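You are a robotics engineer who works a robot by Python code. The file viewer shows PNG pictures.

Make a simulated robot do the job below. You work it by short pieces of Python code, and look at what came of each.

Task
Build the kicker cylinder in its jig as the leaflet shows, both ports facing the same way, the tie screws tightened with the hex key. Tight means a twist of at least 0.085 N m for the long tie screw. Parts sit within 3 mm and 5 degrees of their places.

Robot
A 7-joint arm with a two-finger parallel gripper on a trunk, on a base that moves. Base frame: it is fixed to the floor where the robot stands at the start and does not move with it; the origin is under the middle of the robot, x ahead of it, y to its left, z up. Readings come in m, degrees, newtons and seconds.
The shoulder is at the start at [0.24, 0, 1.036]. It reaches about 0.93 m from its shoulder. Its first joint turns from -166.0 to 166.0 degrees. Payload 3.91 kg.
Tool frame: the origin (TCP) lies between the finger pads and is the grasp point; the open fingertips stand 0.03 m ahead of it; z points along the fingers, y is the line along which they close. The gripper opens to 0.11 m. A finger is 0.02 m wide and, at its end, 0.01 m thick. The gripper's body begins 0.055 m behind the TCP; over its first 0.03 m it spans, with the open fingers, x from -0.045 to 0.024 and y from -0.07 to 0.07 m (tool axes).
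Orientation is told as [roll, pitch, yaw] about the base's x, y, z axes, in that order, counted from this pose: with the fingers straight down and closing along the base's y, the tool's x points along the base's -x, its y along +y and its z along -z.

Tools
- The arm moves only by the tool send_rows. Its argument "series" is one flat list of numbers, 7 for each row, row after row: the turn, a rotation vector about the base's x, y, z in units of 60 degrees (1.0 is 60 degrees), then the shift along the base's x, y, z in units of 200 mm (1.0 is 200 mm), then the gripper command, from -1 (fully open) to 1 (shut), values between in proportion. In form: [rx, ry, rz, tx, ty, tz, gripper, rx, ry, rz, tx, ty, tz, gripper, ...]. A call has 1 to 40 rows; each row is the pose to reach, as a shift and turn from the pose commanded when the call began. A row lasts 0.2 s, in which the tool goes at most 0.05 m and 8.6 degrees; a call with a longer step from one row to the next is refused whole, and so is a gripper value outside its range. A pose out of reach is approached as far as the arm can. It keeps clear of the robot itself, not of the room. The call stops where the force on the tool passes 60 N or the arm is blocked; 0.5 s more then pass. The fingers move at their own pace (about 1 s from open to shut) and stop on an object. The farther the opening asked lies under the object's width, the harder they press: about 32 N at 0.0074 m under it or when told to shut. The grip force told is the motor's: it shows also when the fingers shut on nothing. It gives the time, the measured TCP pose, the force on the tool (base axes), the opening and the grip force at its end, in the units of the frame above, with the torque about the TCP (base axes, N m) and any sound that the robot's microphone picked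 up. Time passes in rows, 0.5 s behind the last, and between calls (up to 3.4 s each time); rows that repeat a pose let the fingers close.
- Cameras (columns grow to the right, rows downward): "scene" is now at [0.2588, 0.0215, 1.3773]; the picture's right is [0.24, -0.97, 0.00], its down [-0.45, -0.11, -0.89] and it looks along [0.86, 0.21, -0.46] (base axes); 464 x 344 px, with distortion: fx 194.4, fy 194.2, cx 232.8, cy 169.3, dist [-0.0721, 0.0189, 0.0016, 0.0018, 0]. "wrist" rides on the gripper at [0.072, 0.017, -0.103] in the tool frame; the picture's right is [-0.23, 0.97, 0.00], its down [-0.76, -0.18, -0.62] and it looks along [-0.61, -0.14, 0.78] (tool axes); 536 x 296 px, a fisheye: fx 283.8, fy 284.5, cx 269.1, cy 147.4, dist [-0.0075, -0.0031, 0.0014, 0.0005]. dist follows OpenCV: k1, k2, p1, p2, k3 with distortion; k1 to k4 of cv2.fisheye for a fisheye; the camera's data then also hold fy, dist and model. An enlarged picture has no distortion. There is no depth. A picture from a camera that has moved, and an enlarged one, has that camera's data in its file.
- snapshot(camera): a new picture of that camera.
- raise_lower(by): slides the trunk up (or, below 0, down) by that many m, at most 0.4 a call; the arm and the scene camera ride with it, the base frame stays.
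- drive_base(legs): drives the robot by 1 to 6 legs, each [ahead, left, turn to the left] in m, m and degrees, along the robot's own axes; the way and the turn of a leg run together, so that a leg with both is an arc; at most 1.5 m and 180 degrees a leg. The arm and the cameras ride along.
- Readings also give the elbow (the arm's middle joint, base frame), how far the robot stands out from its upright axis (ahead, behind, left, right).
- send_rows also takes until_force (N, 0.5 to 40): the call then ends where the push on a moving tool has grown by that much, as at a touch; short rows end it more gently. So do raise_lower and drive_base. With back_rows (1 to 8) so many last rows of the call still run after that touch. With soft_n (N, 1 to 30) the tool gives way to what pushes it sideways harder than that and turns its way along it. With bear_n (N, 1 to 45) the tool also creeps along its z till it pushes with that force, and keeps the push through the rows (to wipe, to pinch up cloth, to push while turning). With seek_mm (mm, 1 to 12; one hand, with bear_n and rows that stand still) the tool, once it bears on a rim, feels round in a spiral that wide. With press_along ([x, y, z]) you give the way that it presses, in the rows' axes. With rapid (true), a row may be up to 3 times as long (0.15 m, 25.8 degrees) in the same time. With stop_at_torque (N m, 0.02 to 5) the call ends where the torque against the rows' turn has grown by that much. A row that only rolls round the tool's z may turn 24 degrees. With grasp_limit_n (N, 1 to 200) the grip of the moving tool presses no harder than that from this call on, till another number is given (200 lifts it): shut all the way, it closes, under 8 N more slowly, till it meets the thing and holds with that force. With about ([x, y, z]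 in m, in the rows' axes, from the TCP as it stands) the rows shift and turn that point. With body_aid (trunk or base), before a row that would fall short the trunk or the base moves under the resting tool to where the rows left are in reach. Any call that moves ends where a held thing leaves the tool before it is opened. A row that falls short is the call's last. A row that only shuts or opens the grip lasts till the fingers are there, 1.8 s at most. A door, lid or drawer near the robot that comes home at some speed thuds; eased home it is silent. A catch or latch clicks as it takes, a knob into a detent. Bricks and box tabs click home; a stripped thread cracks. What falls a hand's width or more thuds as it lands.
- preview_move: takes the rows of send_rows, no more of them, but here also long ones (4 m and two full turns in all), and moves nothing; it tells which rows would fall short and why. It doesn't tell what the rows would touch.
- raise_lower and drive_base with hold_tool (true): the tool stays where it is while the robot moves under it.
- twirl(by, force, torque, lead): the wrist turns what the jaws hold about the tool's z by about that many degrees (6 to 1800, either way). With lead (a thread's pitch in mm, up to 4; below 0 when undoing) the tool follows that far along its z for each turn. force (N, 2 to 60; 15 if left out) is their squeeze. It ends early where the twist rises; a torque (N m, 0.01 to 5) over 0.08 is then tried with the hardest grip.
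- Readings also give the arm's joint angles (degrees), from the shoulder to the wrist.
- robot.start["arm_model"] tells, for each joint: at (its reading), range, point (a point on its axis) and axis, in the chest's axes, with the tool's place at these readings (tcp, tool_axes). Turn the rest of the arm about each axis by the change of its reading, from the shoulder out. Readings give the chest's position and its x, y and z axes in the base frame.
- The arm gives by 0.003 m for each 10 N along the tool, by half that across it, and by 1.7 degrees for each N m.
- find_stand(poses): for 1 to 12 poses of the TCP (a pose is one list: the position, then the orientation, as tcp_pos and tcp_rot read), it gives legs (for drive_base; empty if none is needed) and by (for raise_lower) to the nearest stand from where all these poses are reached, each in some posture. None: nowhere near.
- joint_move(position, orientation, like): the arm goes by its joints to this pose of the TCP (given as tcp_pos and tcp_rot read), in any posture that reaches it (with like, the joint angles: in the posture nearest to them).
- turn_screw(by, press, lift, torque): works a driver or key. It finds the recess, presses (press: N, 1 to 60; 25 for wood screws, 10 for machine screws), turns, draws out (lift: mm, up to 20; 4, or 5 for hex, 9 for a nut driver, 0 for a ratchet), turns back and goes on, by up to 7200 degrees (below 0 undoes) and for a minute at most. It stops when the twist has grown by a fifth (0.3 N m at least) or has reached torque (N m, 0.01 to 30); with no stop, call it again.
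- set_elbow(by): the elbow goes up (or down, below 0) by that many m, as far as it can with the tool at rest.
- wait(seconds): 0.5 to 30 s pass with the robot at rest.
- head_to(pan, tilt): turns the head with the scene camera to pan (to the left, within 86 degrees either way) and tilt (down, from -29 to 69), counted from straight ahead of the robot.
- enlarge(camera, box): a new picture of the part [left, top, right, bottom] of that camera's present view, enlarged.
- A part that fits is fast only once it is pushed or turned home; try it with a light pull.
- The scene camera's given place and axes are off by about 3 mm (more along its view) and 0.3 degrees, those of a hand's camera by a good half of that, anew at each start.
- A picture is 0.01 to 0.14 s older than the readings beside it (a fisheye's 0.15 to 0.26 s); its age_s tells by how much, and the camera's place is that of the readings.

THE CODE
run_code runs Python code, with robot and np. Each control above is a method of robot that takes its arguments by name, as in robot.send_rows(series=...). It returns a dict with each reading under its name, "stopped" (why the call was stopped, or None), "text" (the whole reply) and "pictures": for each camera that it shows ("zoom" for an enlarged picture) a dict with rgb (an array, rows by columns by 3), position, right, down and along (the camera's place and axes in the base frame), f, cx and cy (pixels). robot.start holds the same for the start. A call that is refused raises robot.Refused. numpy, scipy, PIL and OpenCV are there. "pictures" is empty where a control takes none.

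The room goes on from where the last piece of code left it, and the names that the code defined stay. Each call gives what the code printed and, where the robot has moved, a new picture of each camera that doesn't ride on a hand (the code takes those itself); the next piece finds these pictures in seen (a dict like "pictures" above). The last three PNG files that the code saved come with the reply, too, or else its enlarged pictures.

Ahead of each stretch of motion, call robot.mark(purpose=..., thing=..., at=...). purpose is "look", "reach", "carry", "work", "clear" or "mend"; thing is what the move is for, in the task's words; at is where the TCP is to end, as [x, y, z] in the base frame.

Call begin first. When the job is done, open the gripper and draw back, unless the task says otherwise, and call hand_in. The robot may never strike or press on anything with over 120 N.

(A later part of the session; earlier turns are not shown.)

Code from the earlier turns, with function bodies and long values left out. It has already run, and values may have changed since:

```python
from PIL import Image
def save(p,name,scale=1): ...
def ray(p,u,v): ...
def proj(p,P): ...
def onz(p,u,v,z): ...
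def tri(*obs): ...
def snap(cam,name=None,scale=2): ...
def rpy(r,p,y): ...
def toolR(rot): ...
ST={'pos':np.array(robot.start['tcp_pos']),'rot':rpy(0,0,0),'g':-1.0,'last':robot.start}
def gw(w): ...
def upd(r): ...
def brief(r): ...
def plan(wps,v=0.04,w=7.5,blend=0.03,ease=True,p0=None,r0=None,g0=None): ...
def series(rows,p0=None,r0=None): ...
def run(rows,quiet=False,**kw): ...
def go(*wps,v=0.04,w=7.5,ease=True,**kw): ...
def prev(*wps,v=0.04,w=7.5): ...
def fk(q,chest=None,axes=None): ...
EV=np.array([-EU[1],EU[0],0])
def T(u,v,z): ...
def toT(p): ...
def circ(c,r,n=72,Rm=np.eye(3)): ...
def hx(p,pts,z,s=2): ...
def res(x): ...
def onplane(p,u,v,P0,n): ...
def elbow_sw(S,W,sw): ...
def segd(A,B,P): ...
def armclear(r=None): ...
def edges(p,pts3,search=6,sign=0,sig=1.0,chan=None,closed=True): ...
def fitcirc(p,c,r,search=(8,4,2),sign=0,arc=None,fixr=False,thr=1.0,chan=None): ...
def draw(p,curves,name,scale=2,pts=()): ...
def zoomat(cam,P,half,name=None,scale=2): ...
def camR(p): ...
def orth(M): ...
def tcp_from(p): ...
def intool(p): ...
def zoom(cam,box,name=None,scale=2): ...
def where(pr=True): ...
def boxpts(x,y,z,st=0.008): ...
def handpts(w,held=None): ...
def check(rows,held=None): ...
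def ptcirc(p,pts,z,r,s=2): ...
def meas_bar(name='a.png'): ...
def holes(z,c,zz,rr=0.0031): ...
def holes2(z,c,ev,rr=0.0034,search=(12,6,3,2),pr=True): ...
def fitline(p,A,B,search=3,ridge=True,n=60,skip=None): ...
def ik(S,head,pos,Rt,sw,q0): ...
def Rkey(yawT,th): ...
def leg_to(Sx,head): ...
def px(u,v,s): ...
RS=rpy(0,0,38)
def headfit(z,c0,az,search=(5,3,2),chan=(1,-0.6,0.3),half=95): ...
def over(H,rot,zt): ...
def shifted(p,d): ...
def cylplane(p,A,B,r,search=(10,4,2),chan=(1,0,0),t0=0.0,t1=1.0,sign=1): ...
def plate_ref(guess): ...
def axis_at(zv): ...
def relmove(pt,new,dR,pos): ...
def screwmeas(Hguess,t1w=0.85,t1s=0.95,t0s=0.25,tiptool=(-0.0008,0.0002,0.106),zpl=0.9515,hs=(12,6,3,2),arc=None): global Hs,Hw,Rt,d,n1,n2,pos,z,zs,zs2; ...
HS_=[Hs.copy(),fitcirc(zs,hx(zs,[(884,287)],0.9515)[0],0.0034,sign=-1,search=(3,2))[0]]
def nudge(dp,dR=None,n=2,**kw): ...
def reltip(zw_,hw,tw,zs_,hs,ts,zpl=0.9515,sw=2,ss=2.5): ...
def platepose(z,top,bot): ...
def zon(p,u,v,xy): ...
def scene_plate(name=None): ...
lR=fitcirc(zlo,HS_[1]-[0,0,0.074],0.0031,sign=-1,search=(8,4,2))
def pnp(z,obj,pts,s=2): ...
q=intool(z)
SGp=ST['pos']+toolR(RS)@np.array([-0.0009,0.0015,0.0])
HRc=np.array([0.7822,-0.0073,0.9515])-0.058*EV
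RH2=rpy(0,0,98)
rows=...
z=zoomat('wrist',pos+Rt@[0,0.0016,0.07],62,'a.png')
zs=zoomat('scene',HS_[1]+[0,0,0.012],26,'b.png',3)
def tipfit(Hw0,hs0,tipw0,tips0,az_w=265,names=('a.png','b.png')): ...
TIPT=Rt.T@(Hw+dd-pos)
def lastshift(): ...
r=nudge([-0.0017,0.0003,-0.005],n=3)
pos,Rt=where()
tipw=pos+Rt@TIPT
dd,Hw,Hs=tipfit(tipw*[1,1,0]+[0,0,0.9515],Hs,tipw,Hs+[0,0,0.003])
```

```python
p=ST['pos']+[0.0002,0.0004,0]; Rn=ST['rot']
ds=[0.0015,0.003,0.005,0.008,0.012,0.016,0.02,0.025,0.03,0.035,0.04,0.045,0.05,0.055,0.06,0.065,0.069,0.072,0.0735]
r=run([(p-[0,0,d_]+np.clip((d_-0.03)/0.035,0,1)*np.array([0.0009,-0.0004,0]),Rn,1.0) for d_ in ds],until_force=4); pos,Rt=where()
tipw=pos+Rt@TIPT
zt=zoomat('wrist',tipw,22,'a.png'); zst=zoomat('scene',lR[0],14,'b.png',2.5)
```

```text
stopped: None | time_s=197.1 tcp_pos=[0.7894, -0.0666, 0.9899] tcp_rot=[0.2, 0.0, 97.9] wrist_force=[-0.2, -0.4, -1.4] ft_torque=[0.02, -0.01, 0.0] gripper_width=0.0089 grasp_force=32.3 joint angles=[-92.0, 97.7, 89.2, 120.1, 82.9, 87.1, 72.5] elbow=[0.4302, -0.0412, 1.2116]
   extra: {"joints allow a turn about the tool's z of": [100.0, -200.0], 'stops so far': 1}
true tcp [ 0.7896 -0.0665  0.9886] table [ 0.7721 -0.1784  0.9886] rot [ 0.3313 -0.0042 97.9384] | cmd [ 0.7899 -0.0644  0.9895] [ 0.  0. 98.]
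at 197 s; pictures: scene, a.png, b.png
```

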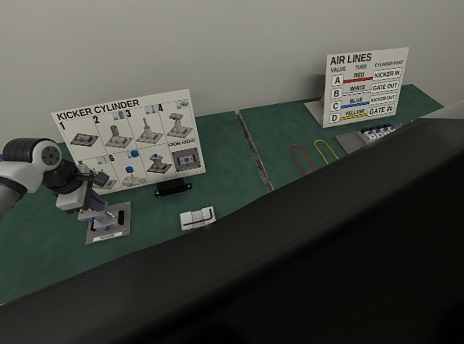

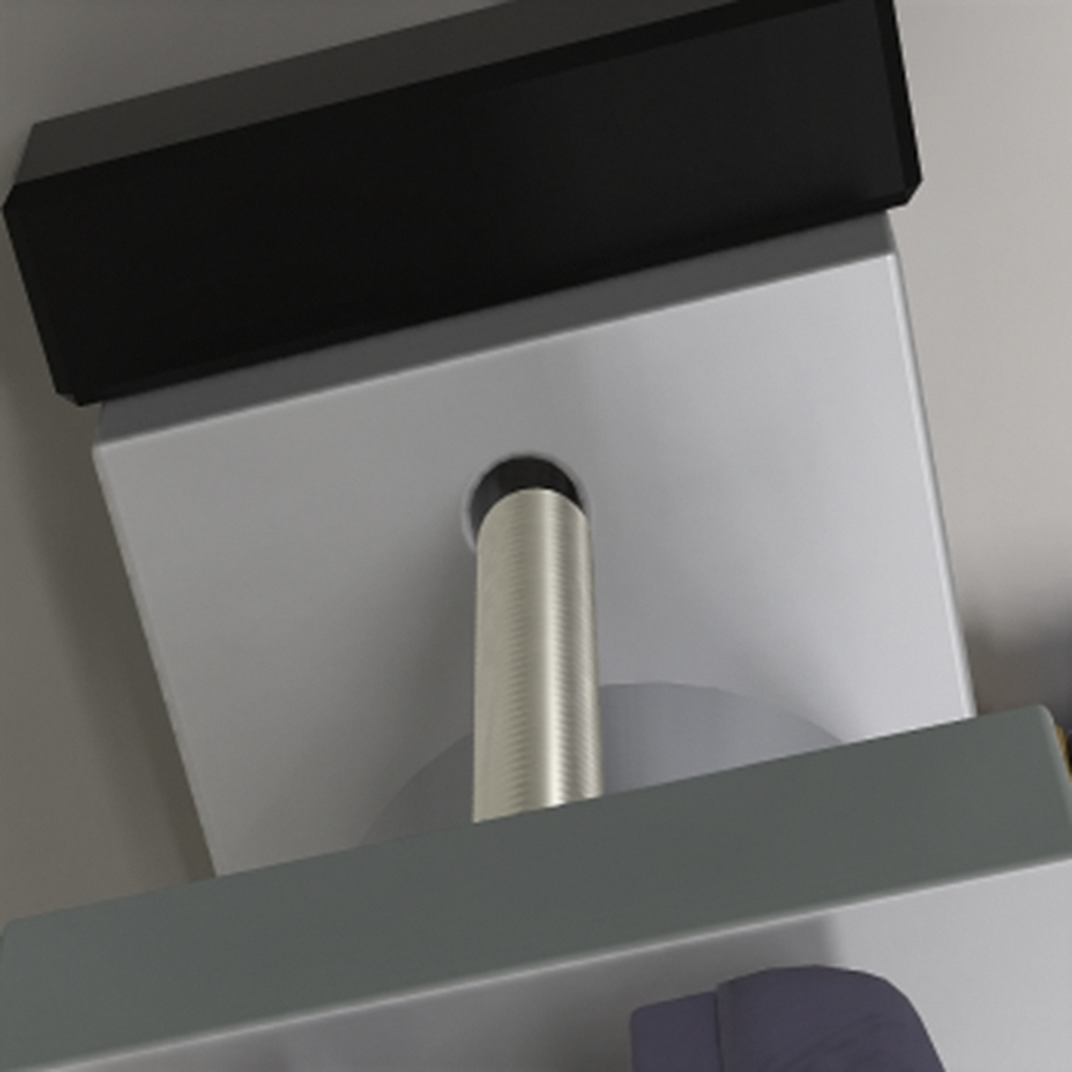

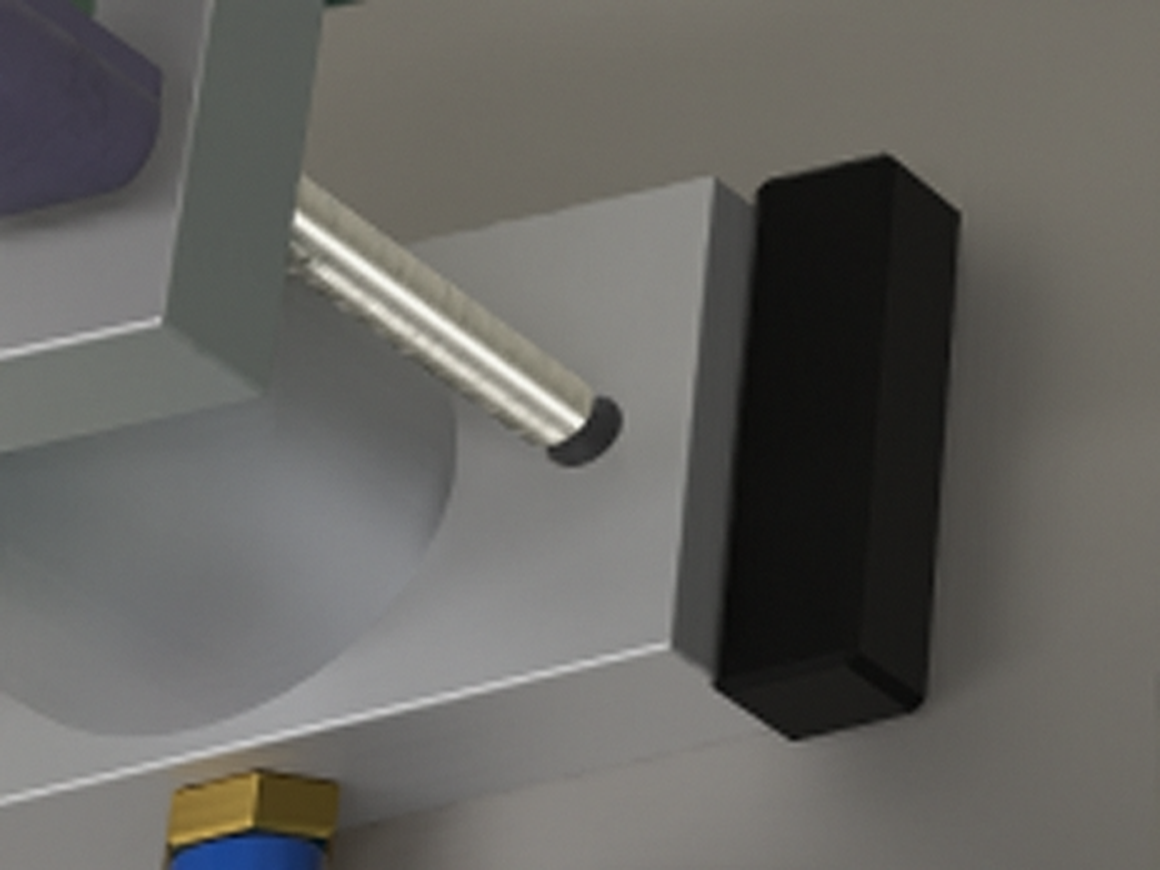

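```python
p=ST['pos']+[0.0003,-0.0003,0]; p_line=p.copy()
r=run([(p-[0,0,d_],Rn,1.0) for d_ in (0.0015,0.003,0.004,0.005,0.0058,0.0066,0.0073)],until_force=3); pos,Rt=where()
zt=zoom('wrist',[190,0,360,170],'a.png'); zst=zoomat('scene',lR[0]+[0,0,0.04],18,'b.png',2.5)
```

```text
stopped: stopped in row 5: the force on the tool changed by as much as was asked; the commanded pose now lies on the row's line, as far along as the tool got | time_s=198.7 tcp_pos=[0.7891, -0.0651, 0.9856] tcp_rot=[0.2, 0.0, 97.9] wrist_force=[0.4, -0.8, 0.6] ft_torque=[0.0, 0.04, 0.01] gripper_width=0.0086 grasp_force=32.0 joint angles=[-91.9, 97.4, 89.7, 120.1, 83.4, 86.8, 72.4] elbow=[0.4253, -0.0399, 1.2072]
   extra: {"joints allow a turn about the tool's z of": [100.0, -230.0], 'stops so far': 1, 'stopped in row 5': "the force on the tool changed by as much as was asked; the commanded pose now lies on the row's line, as far along as the tool got"}
true tcp [ 0.7889 -0.0653  0.9847] table [ 0.7715 -0.1772  0.9847] rot [ 0.2851 -0.0851 97.9216] | cmd [ 0.7891 -0.0651  0.9856] [ 0.2  0.  97.9]
at 199 s; pictures: scene, a.png, b.png
```

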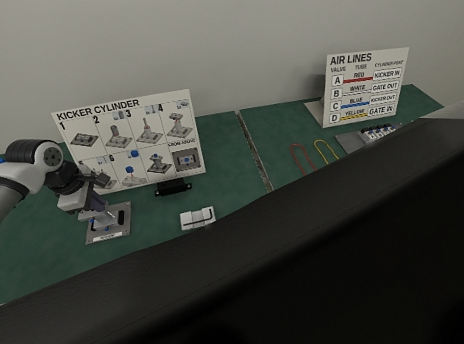

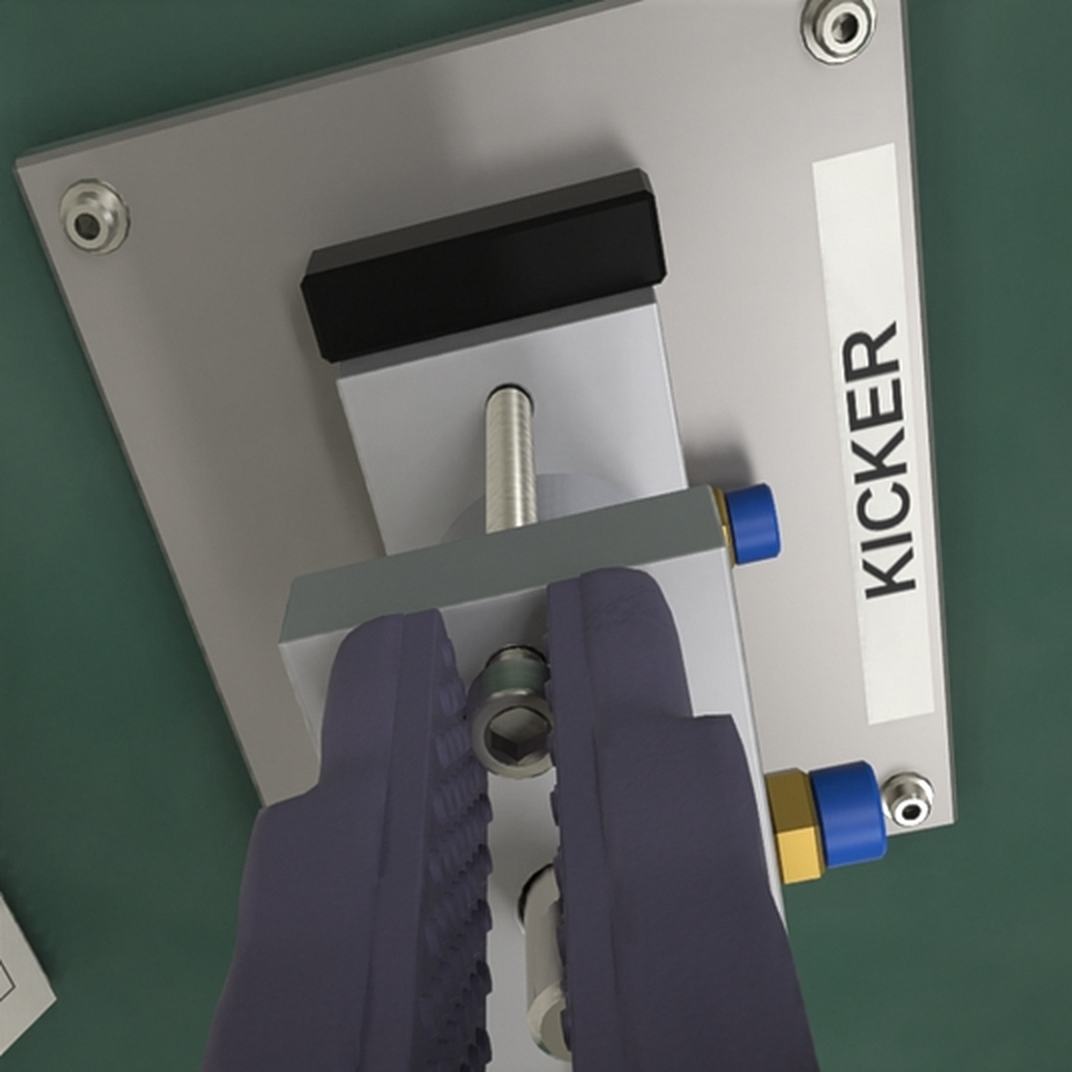

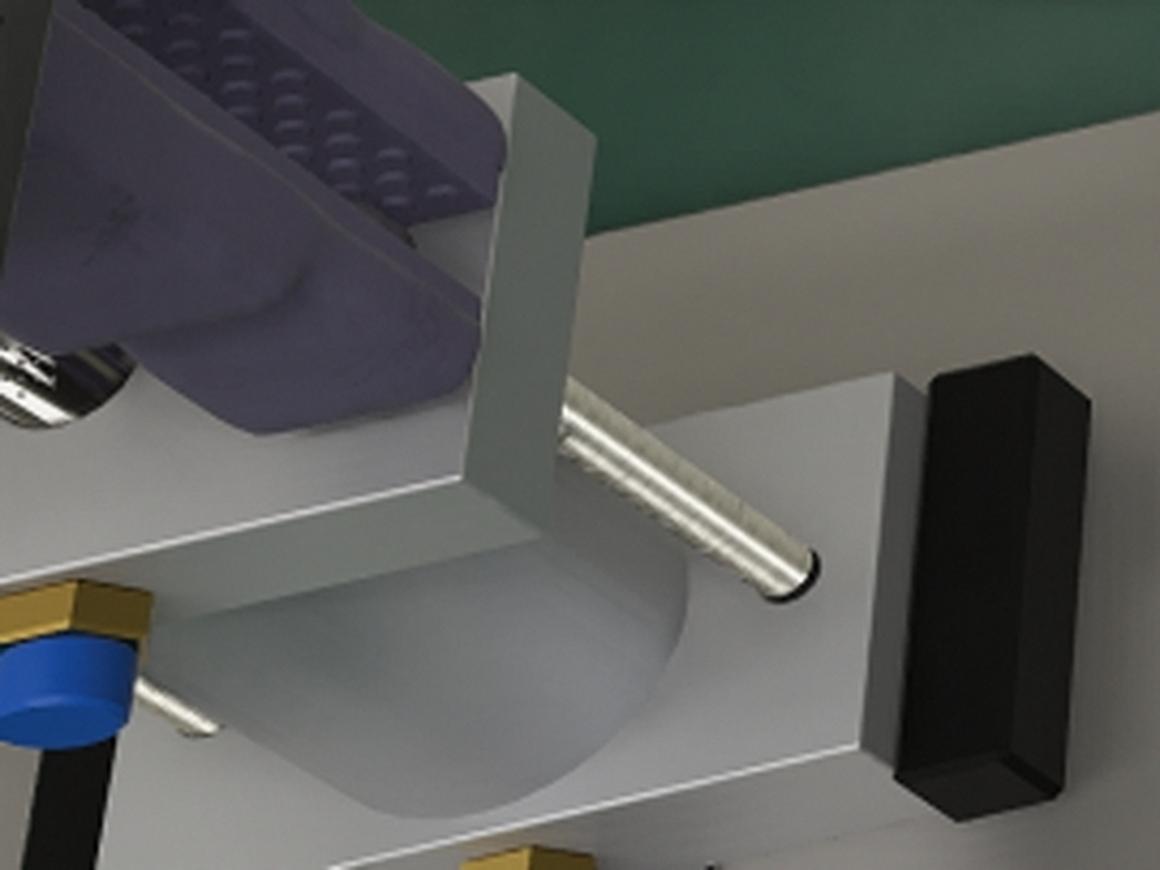

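```python
ST['pos']=np.array([p_line[0],p_line[1],0.9853]); ST['rot']=Rn; ST['yaw']=98.0
robot.mark(purpose='work',thing='tie screw',at=list(ST['pos']))
def roll_series(dyaw,g,step=20,dp=(0,0,0),pre=None,hold=0):
    n=int(np.ceil(abs(dyaw)/step))+1; w=np.ones(n); w[0]=w[-1]=0.5; a=np.cumsum(w)/w.sum(); s=[]
    if pre is not None: s+=[0,0,0,0,0,0,pre]
    for x in list(a)+[1.0]*hold: s+=[0,0,x*dyaw/60,*(x*np.array(dp)/0.2),g]
    return [float(v) for v in s]
def roll(dyaw,g,step=20,dp=(0,0,0),pre=None,hold=0,quiet=False,**kw):
    r=robot.send_rows(series=roll_series(dyaw,g,step,dp,pre,hold),**kw); ST['last']=r; ST['g']=g
    want=ST['yaw']+dyaw
    if r['stopped']:
        e=(r['tcp_rot'][2]-ST['yaw'])*np.sign(dyaw); ST['yaw']+=np.sign(dyaw)*((e+10)%360-10)
    else: ST['yaw']=want; ST['pos']=ST['pos']+dp
    ST['rot']=rpy(0,0,ST['yaw'])
    if not quiet: brief(r)
    return r
r=roll(-96,1.0,step=16,hold=2,stop_at_torque=0.12); where()
zt=zoom('wrist',[190,0,360,170],'a.png')
p=ST['pos']+[0,0,0.0006]; r=run([(p,ST['rot'],1.0)]*3)
print(robot.preview_move(series=roll_series(330,gw(0.015)))['text'])
zst=zoomat('scene',lR[0]+[0,0,0.04],18,'b.png',2.5)
```

```text
stopped: None | time_s=200.7 tcp_pos=[0.7878, -0.0656, 0.9855] tcp_rot=[0.2, -0.2, 1.7] wrist_force=[-3.3, -0.1, 0.2] ft_torque=[-0.03, 0.04, -0.01] gripper_width=0.0085 grasp_force=32.0 joint angles=[-92.1, 94.3, 88.0, 120.4, 85.5, 89.5, 168.3] elbow=[0.4294, -0.0395, 1.1858]
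   extra: {'mean force': [-3.55, -0.7, 0.19], "joints allow a turn about the tool's z of": [0.0, -340.0], 'stops so far': 1}
true tcp [ 0.7883 -0.0642  0.9861] table [ 0.771  -0.176   0.9861] rot [ 0.2747 -0.1132  1.6717] | cmd [ 0.7902 -0.0647  0.9853] [0. 0. 2.]
stopped: None | time_s=201.3 tcp_pos=[0.7878, -0.0656, 0.9855] tcp_rot=[0.2, -0.1, 1.7] wrist_force=[-3.7, -1.0, -2.4] ft_torque=[-0.06, 0.05, -0.03] gripper_width=0.0085 grasp_force=31.5 joint angles=[-92.1, 94.4, 88.0, 120.4, 85.5, 89.5, 168.4] elbow=[0.4294, -0.0395, 1.1858]
   extra: {'mean force': [-3.77, -0.84, -1.62], "joints allow a turn about the tool's z of": [0.0, -330.0], 'stops so far': 1}
every row is in reach
at 201 s; pictures: scene, a.png, b.png
```

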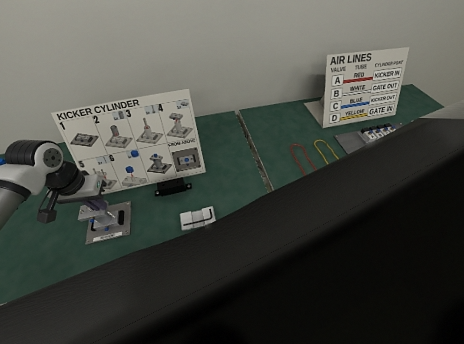

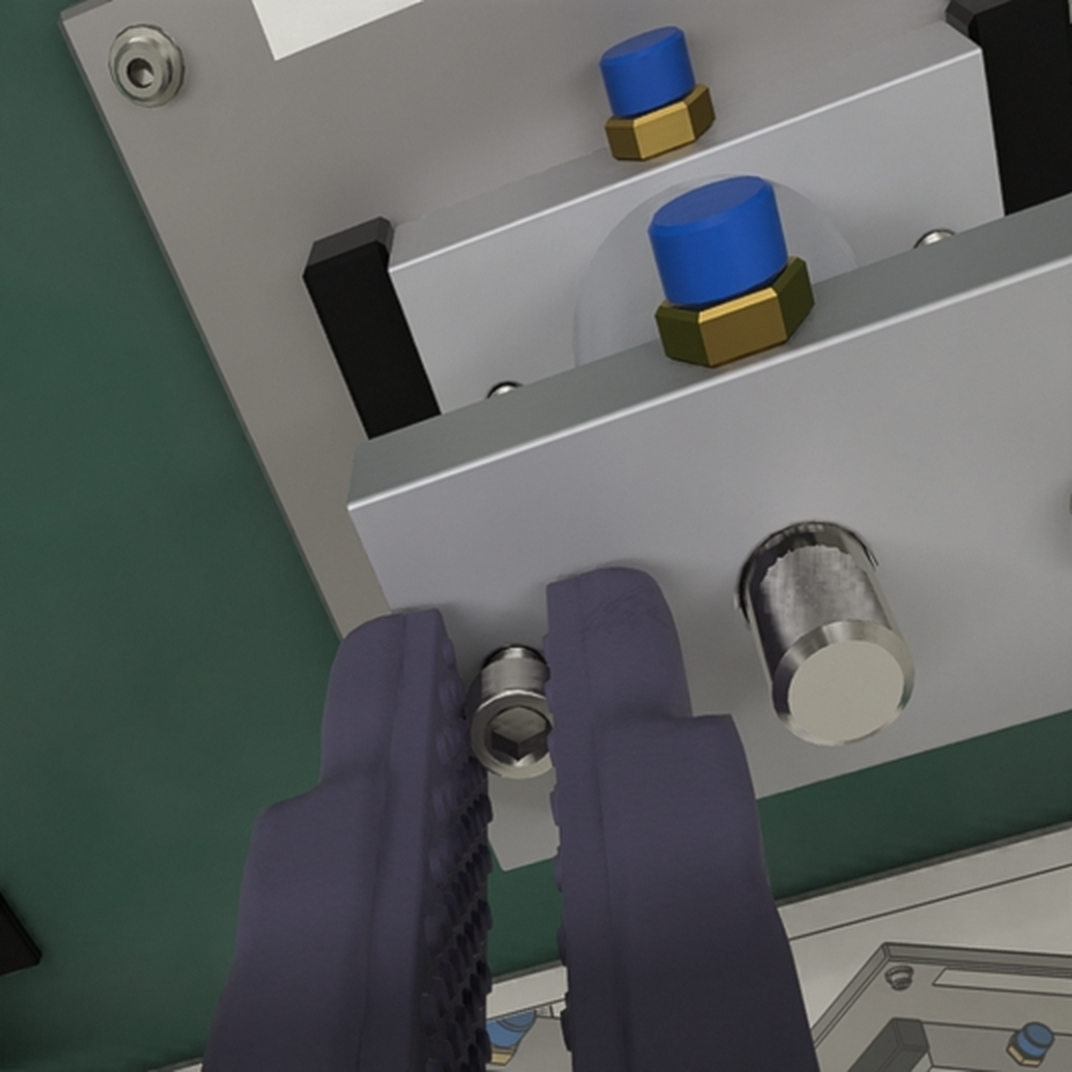

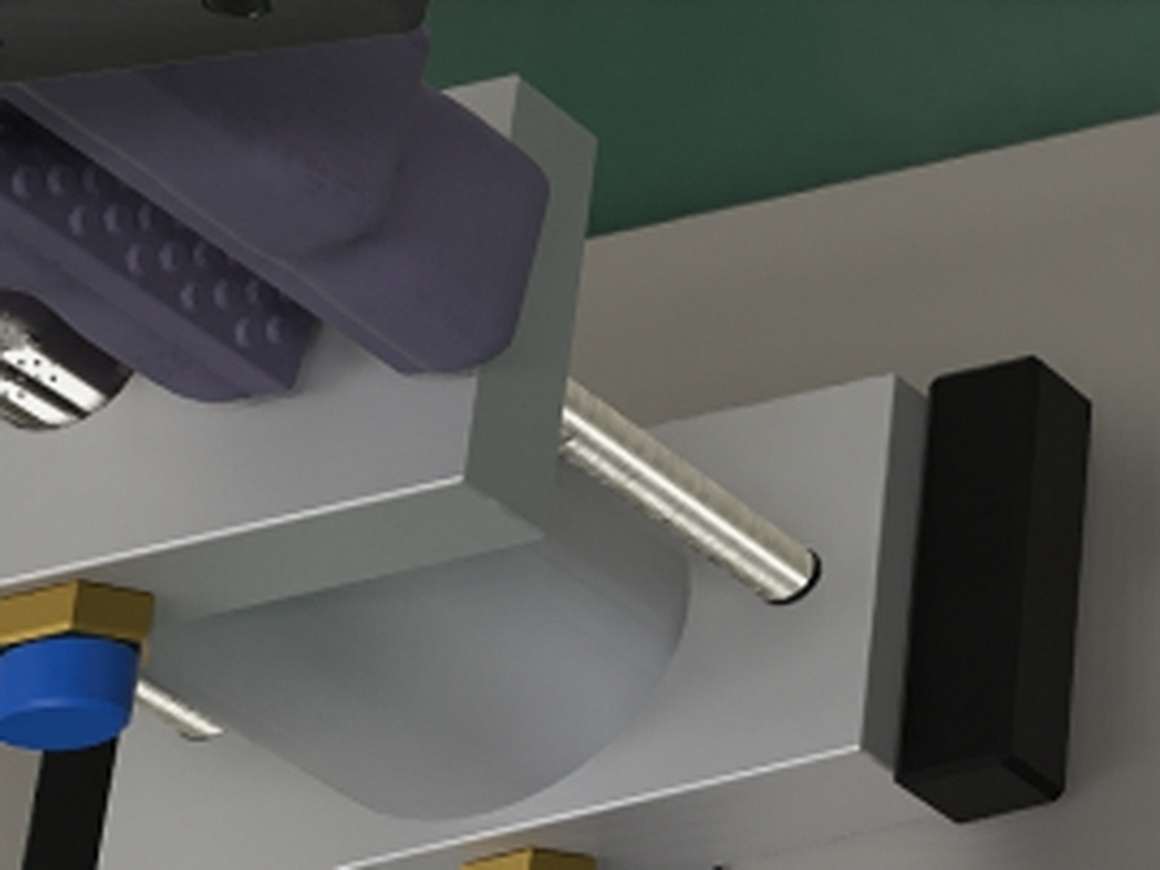

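```python
GO=gw(0.015)
def stroke(a=320,dz=-0.0005,force=10,dp=(0,0,0),tq=0.08,back=None):
    r=roll(a if back is None else back,GO,step=22,pre=GO,dp=dp,quiet=True); f1=r['wrist_force']; assert r['stopped'] is None,r['text']
    za=zoom('wrist',[232,70,308,146])
    r=roll(-a,1.0,step=20,pre=1.0,dp=(0,0,dz),grasp_limit_n=force,stop_at_torque=tq,quiet=True)
    zb=zoom('wrist',[232,70,308,146])
    print('t',r['time_s'],'open F',f1,'| end F',r['wrist_force'],'T',r['ft_torque'],'w',r['gripper_width'],r['grasp_force'],'pos',r['tcp_pos'],'rot',r['tcp_rot'],r['stopped'])
    return r,za,zb
r,za,zb=stroke(dp=(-0.0007,-0.0002,0),back=323)
Image.fromarray(np.hstack([za['rgb'],zb['rgb']])).save('a.png')
zst=zoomat('scene',lR[0]+[0,0,0.04],18,'b.png',2.5)
```

```text
t 210.3 open F [-0.2, -0.3, -0.2] | end F [3.1, 1.4, 0.0] T [0.04, -0.09, 0.02] w 0.0092 19.7 pos [0.7887, -0.065, 0.985] rot [0.2, -0.2, 4.6] None
at 210 s; pictures: scene, a.png, b.png
```

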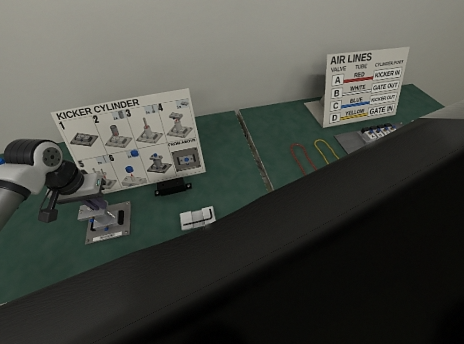

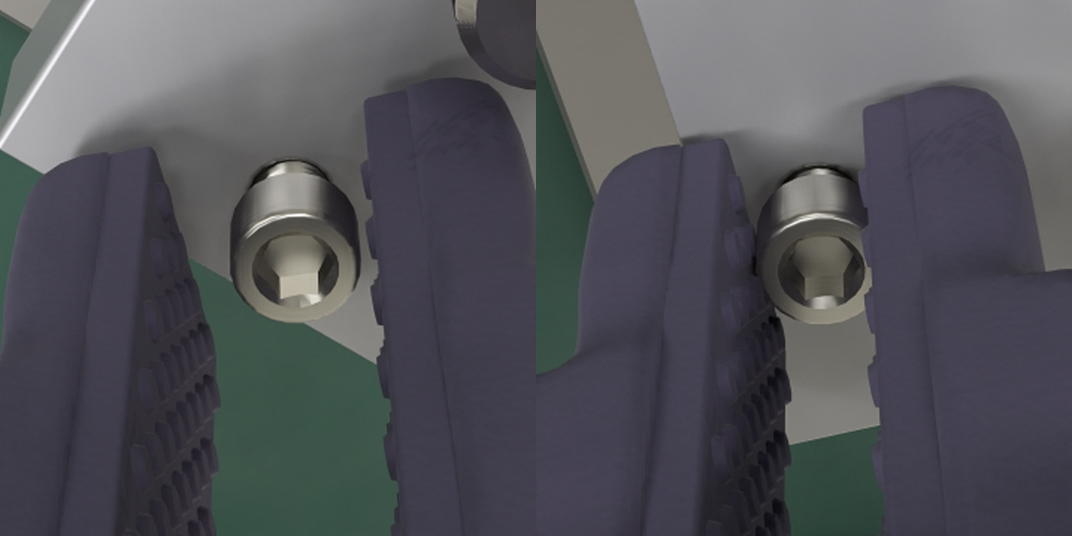

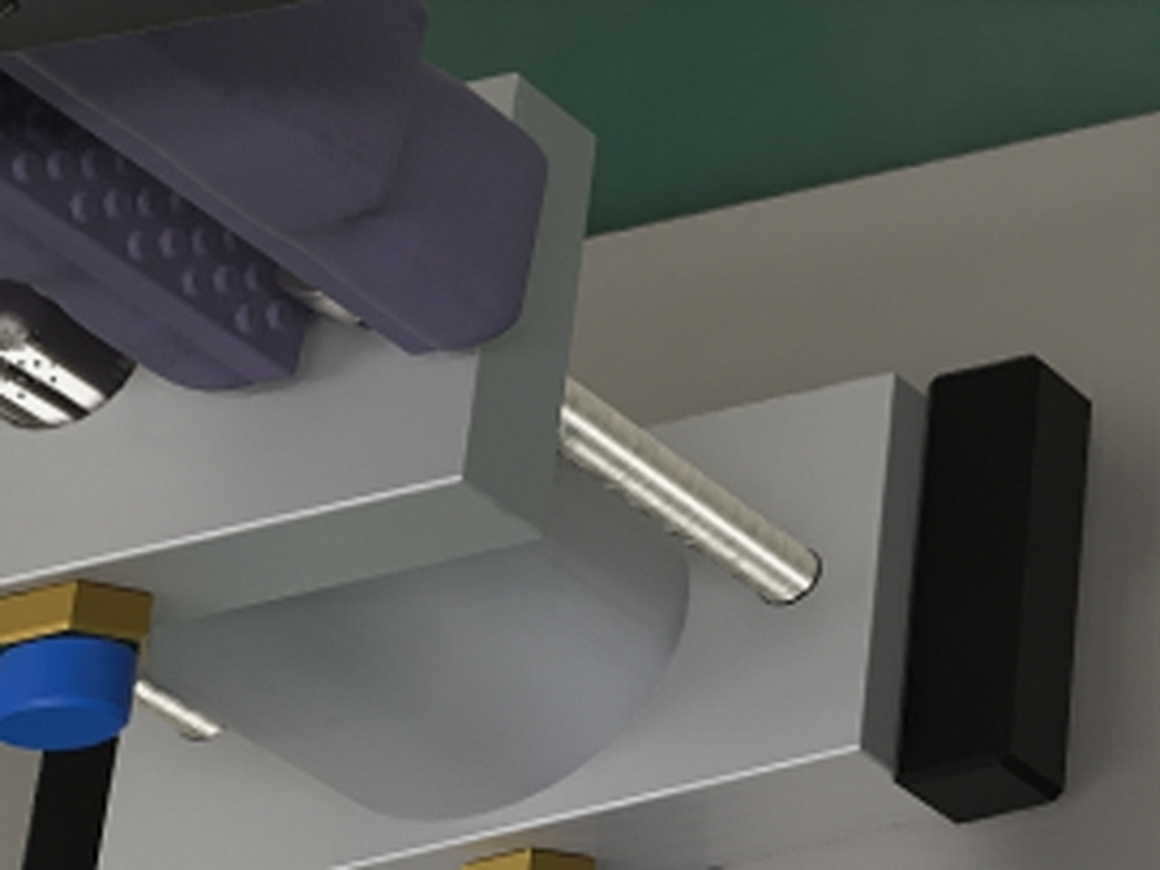

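```python
ims=[]
for k in range(3):
    r,za,zb=stroke(force=7.5,dp=(0.0003,0.0001,0) if k==0 else (0,0,0)); ims.append(np.vstack([za['rgb'],zb['rgb']]))
    if r['stopped']: break
Image.fromarray(np.hstack(ims)).save('a.png')
pos,Rt=where(); zt=zoom('wrist',[200,0,440,240],'b.png',2.5)
zst=zoomat('scene',HS_[1],12,'c.png',2.5)
```

```text
t 219.5 open F [-1.0, 0.1, -0.6] | end F [3.0, -1.2, -0.9] T [0.04, -0.08, 0.01] w 0.009 18.9 pos [0.7897, -0.0649, 0.9856] rot [0.1, -0.4, 4.5] None
t 228.6 open F [0.0, -0.4, -0.2] | end F [-0.2, -0.6, -1.4] T [-0.01, 0.01, -0.01] w 0.0091 6.6 pos [0.7895, -0.0649, 0.9852] rot [0.1, 0.1, 4.8] None
t 238.2 open F [0.6, 0.1, 0.1] | end F [3.6, 0.8, 3.4] T [0.04, -0.07, -0.01] w 0.0091 18.3 pos [0.7883, -0.0647, 0.9851] rot [0.1, -0.4, 4.6] None
true tcp [ 0.7891 -0.0645  0.9844] table [ 0.7718 -0.1764  0.9844] rot [ 0.279  -0.3696  4.5872] | cmd [ 0.7898 -0.0648  0.9839] [0. 0. 5.]
at 238 s; pictures: scene, a.png, b.png, c.png
```

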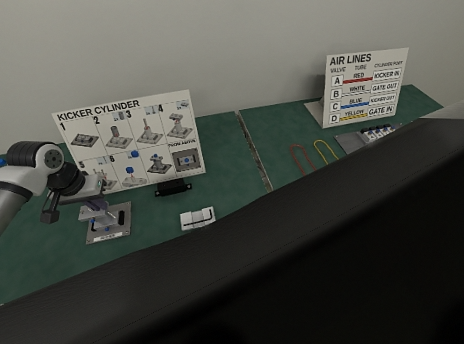

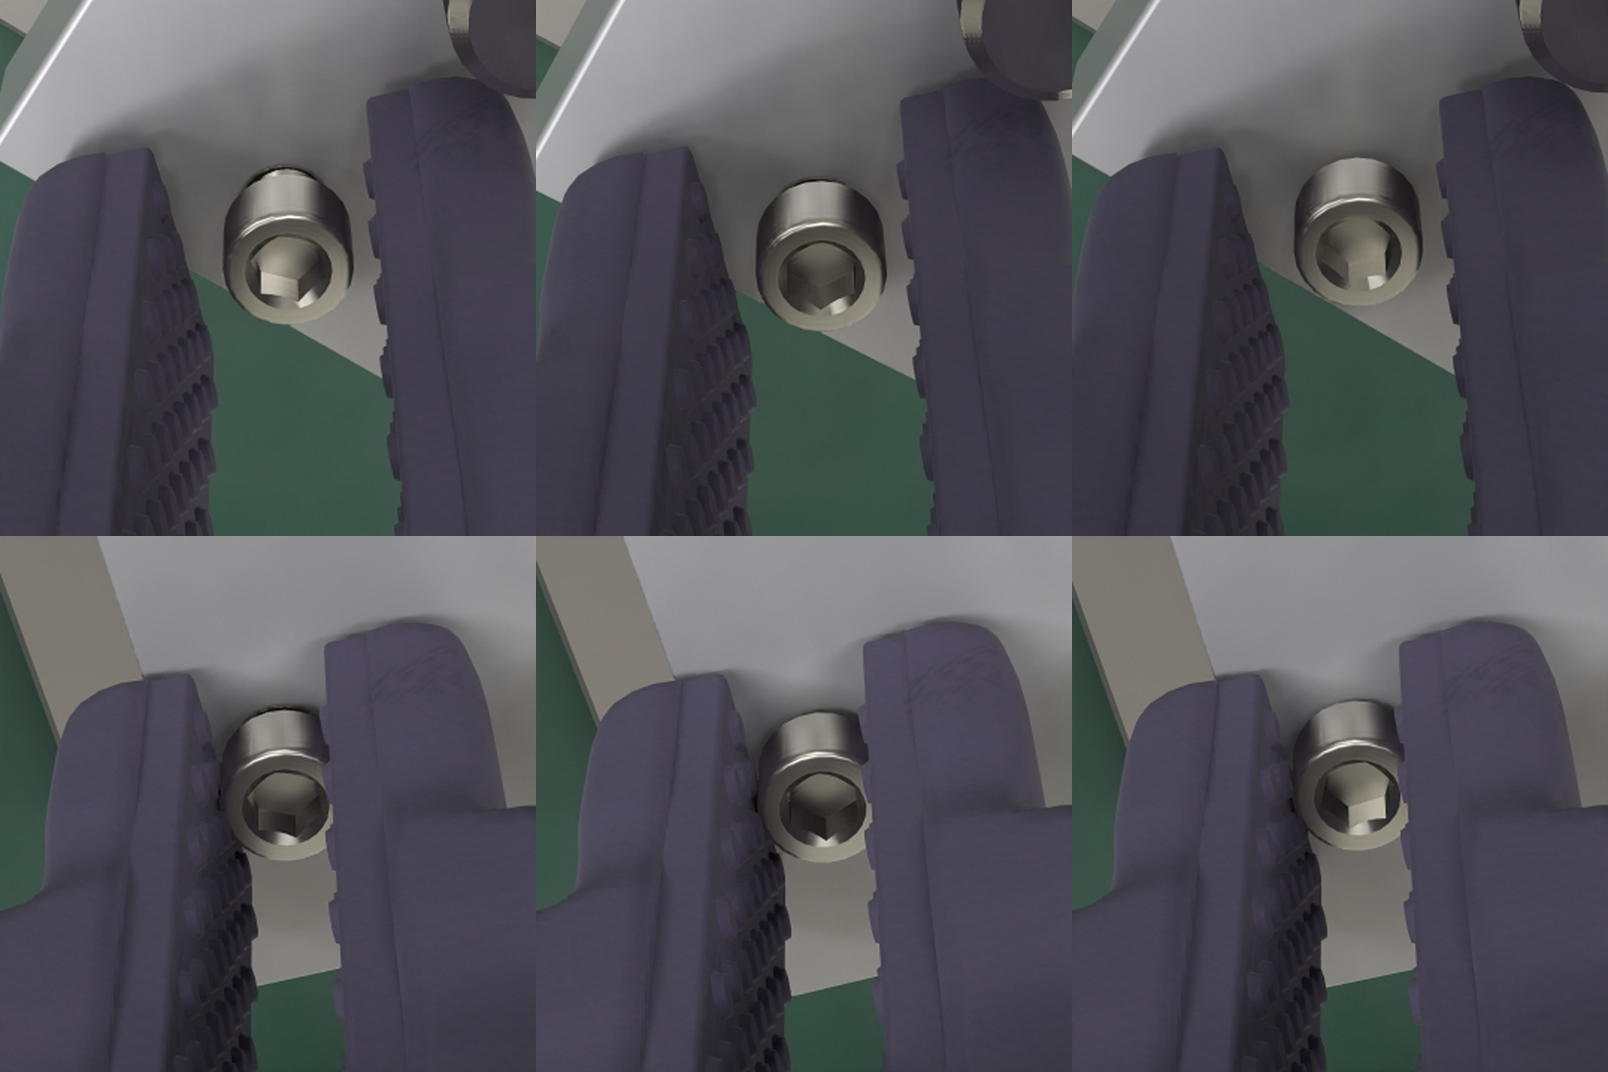

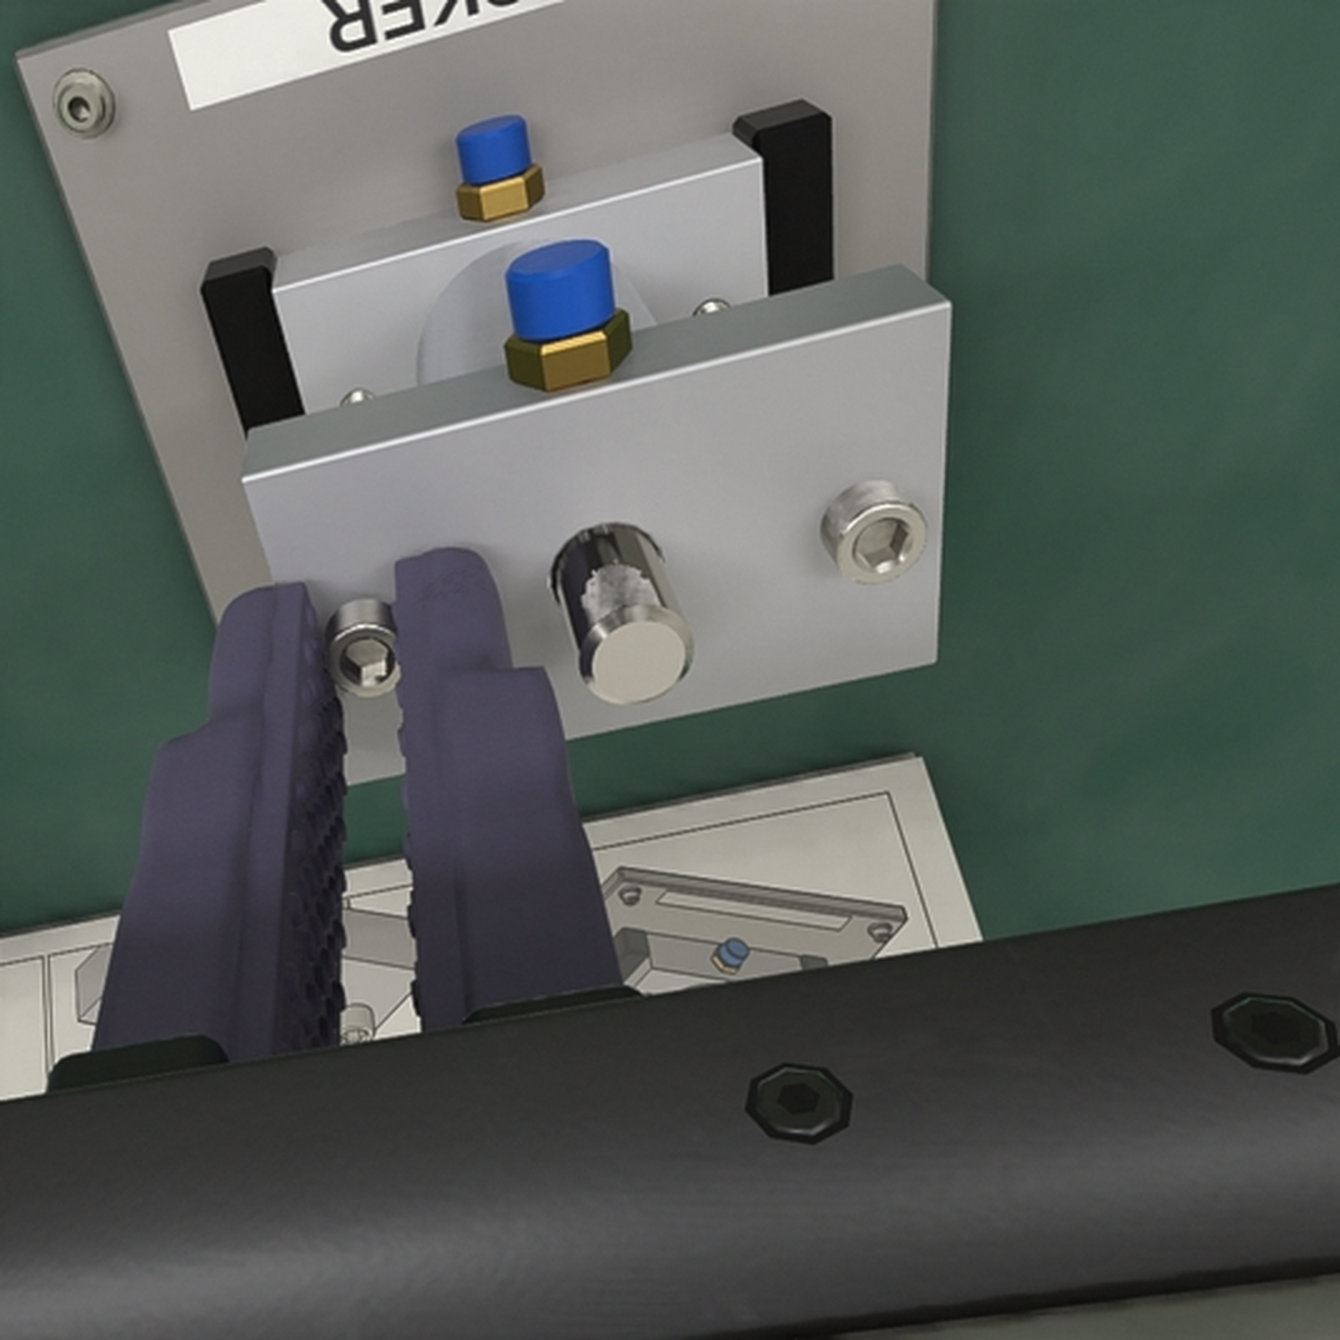

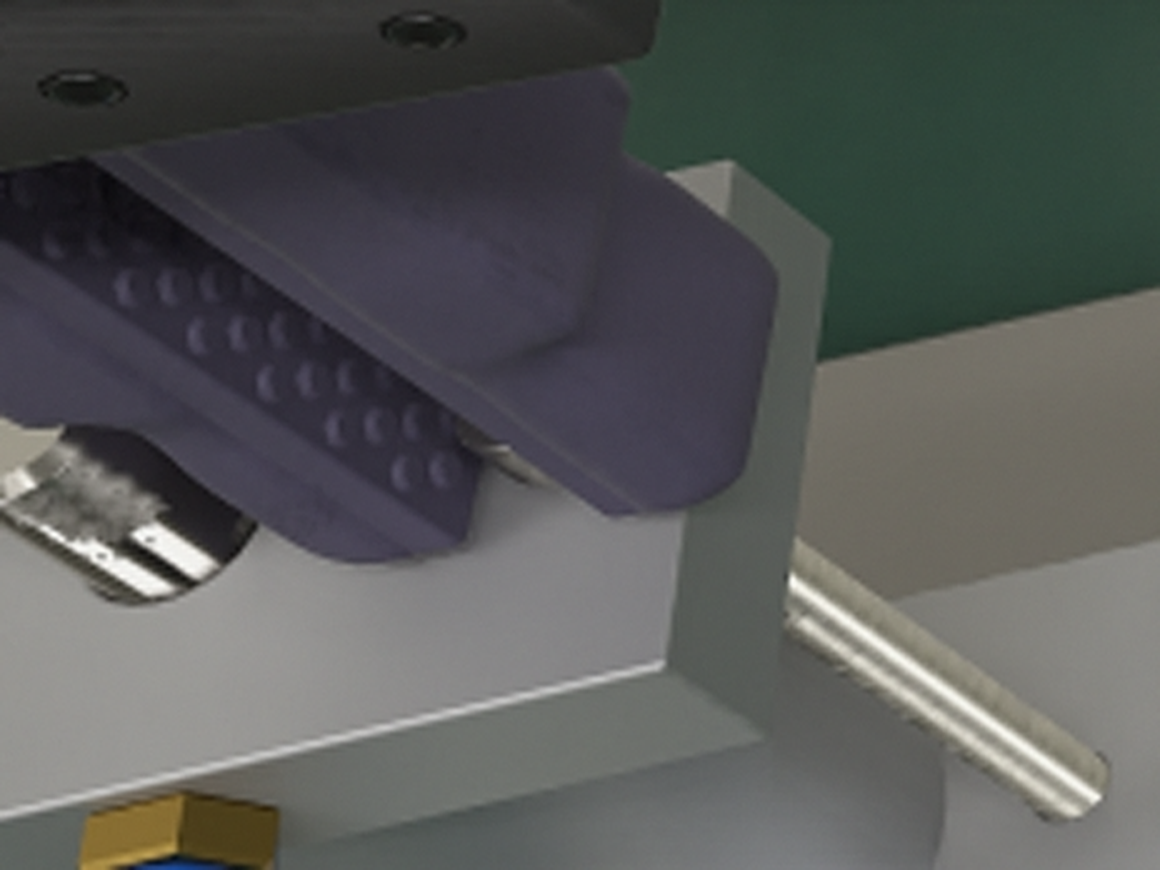

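```python
def lightgrip(back=320,dp=(0,0,0),force=4):
    r=roll(back,GO,step=22,pre=GO,dp=dp,quiet=True); assert r['stopped'] is None,r['text']
    za=zoom('wrist',[232,70,308,146])
    r=robot.send_rows(series=[0,0,0,0,0,0,1.0],grasp_limit_n=force); ST['g']=1.0; ST['last']=r
    print('grip',r['gripper_width'],r['grasp_force'],r['wrist_force']); return r,za
r,za=lightgrip()
r=roll(-320,1.0,step=14,dp=(0,0,-0.0004),stop_at_torque=0.04)
zb=zoom('wrist',[232,70,308,146]); Image.fromarray(np.hstack([za['rgb'],zb['rgb']])).save('a.png'); print(ST['yaw'])
```

```text
grip 0.0092 9.5 [0.3, 0.1, 1.2]
stopped: None | time_s=248.8 tcp_pos=[0.7899, -0.0654, 0.9832] tcp_rot=[0.1, 0.0, 4.8] wrist_force=[0.7, -0.5, -0.1] ft_torque=[-0.02, -0.02, 0.02] gripper_width=0.0095 grasp_force=3.9 joint angles=[-91.9, 91.6, 87.5, 120.4, 87.6, 91.4, 165.0] elbow=[0.4283, -0.038, 1.1786]
   extra: {"joints allow a turn about the tool's z of": [0.0, -340.0], 'stops so far': 1}
5.0
at 249 s; pictures: scene, a.png
```

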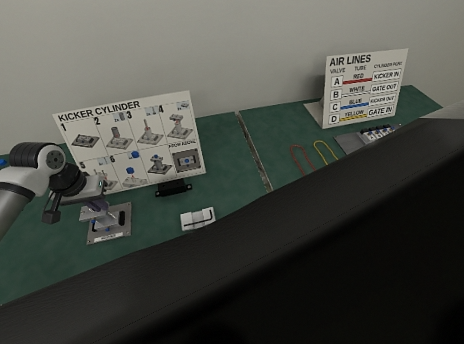

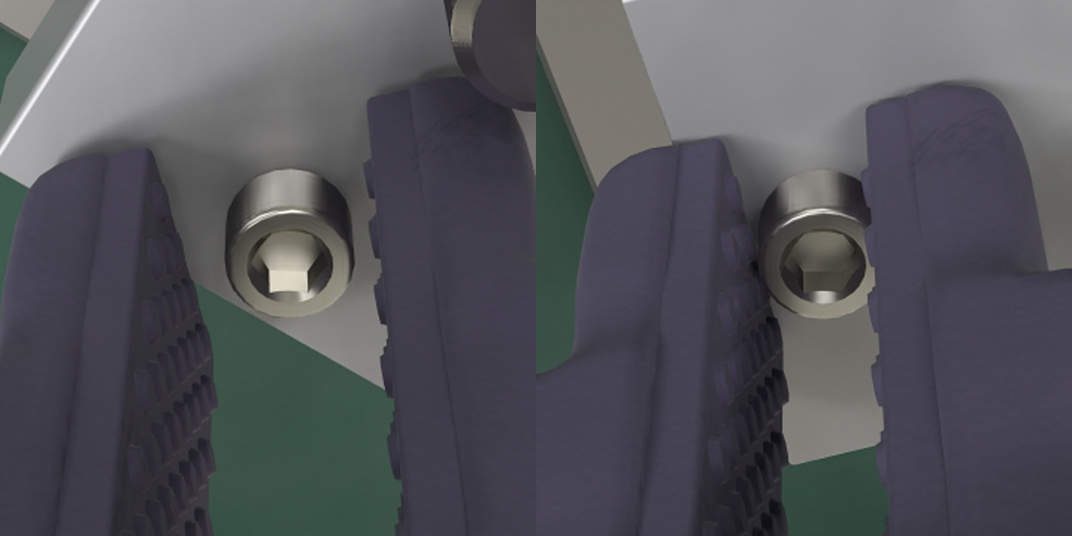

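```python
r,za=lightgrip()
r=roll(-320,1.0,step=10,dp=(0,0,-0.0002),stop_at_torque=0.025)
zb=zoom('wrist',[232,70,308,146]); Image.fromarray(np.hstack([za['rgb'],zb['rgb']])).save('a.png'); print(ST['yaw'])
```

```text
grip 0.0084 18.1 [1.0, 2.6, 1.1]
stopped: stopped in row 18: the torque grew by the amount asked; the commanded pose is now the measured one | time_s=258.0 tcp_pos=[0.7899, -0.0658, 0.9843] tcp_rot=[0.0, -0.2, 169.0] wrist_force=[-0.7, 0.3, 0.3] ft_torque=[-0.02, 0.03, -0.02] gripper_width=0.0084 grasp_force=17.5 joint angles=[-91.9, 95.9, 90.0, 120.2, 84.9, 87.2, 1.0] elbow=[0.4308, -0.0376, 1.2036]
   extra: {"joints allow a turn about the tool's z of": [170.0, -170.0], 'stops so far': 1, 'stopped in row 18': 'the torque grew by the amount asked; the commanded pose is now the measured one'}
169.0
at 258 s; pictures: scene, a.png
```

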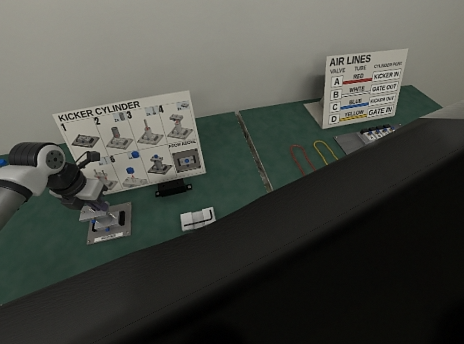

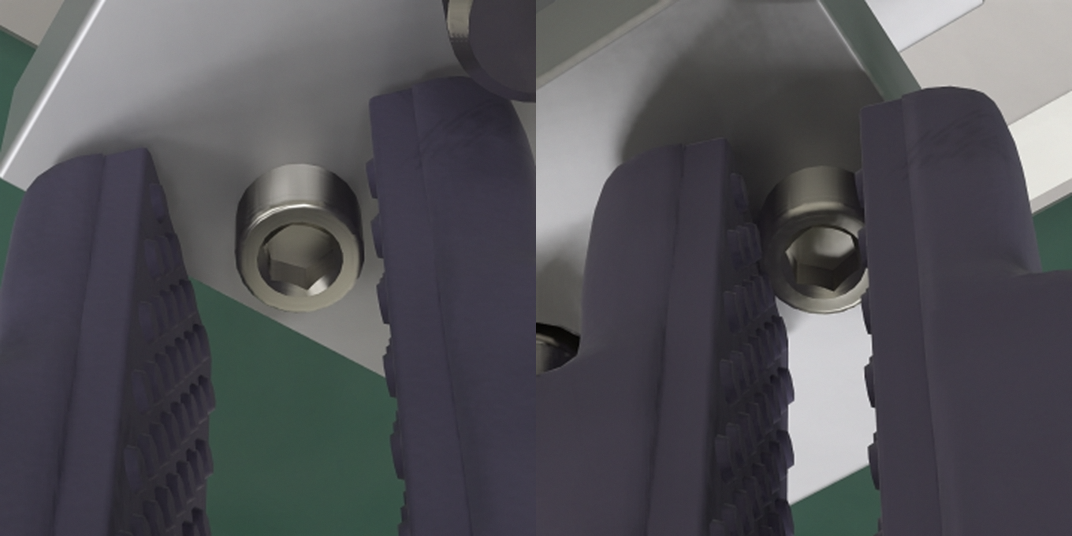

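```python
CR=ST['pos'].copy(); ST['pos']=np.array([0.7897,-0.0653,0.984]); ST['rot']=rpy(0,-0.15,169.0)
CL=np.array([0.7818,-0.0073,0.9838])
robot.mark(purpose='reach',thing='tie screw',at=list(CL))
g1=gw(0.016)
rows=[(ST['pos'],ST['rot'],g1)]+plan([(ST['pos']+[0,0,0.03],rpy(0,0,215),g1),(CL+[0,0,0.03],rpy(0,0,295),g1),(CL+[0,0,0.008],rpy(0,0,338),g1)],v=0.02,w=8,g0=g1)
print([np.round(p,3) for p,_,_ in rows[4:20:2]])
r=run(rows); ST['yaw']=338.0; pos,Rt=where()
z=zoom('wrist',[222,50,318,146],'a.png'); zsp=scene_plate('b.png')
```

```text
[array([ 0.79 , -0.065,  0.999]), array([ 0.79 , -0.065,  1.009]), array([ 0.789, -0.06 ,  1.014]), array([ 0.787, -0.049,  1.014]), array([ 0.786, -0.037,  1.014]), array([ 0.784, -0.026,  1.014]), array([ 0.783, -0.015,  1.014]), array([ 0.782, -0.008,  1.011])]
stopped: None | time_s=263.6 tcp_pos=[0.7816, -0.008, 0.9911] tcp_rot=[0.1, 0.1, -21.6] wrist_force=[0.0, 0.4, 0.3] ft_torque=[0.03, 0.03, 0.05] gripper_width=0.0157 grasp_force=0.0 joint angles=[-92.7, 106.3, 96.8, 112.0, 77.2, 77.9, -157.2] elbow=[0.4285, -0.0501, 1.2649]
   extra: {"joints allow a turn about the tool's z of": [330.0, -10.0], 'stops so far': 1}
true tcp [ 0.7806 -0.0063  0.9913] table [ 0.7718 -0.1176  0.9913] rot [  0.1378   0.0317 -21.5539] | cmd [ 0.7818 -0.0073  0.9918] [  0.   0. -22.]
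at 264 s; pictures: scene, a.png, b.png
```

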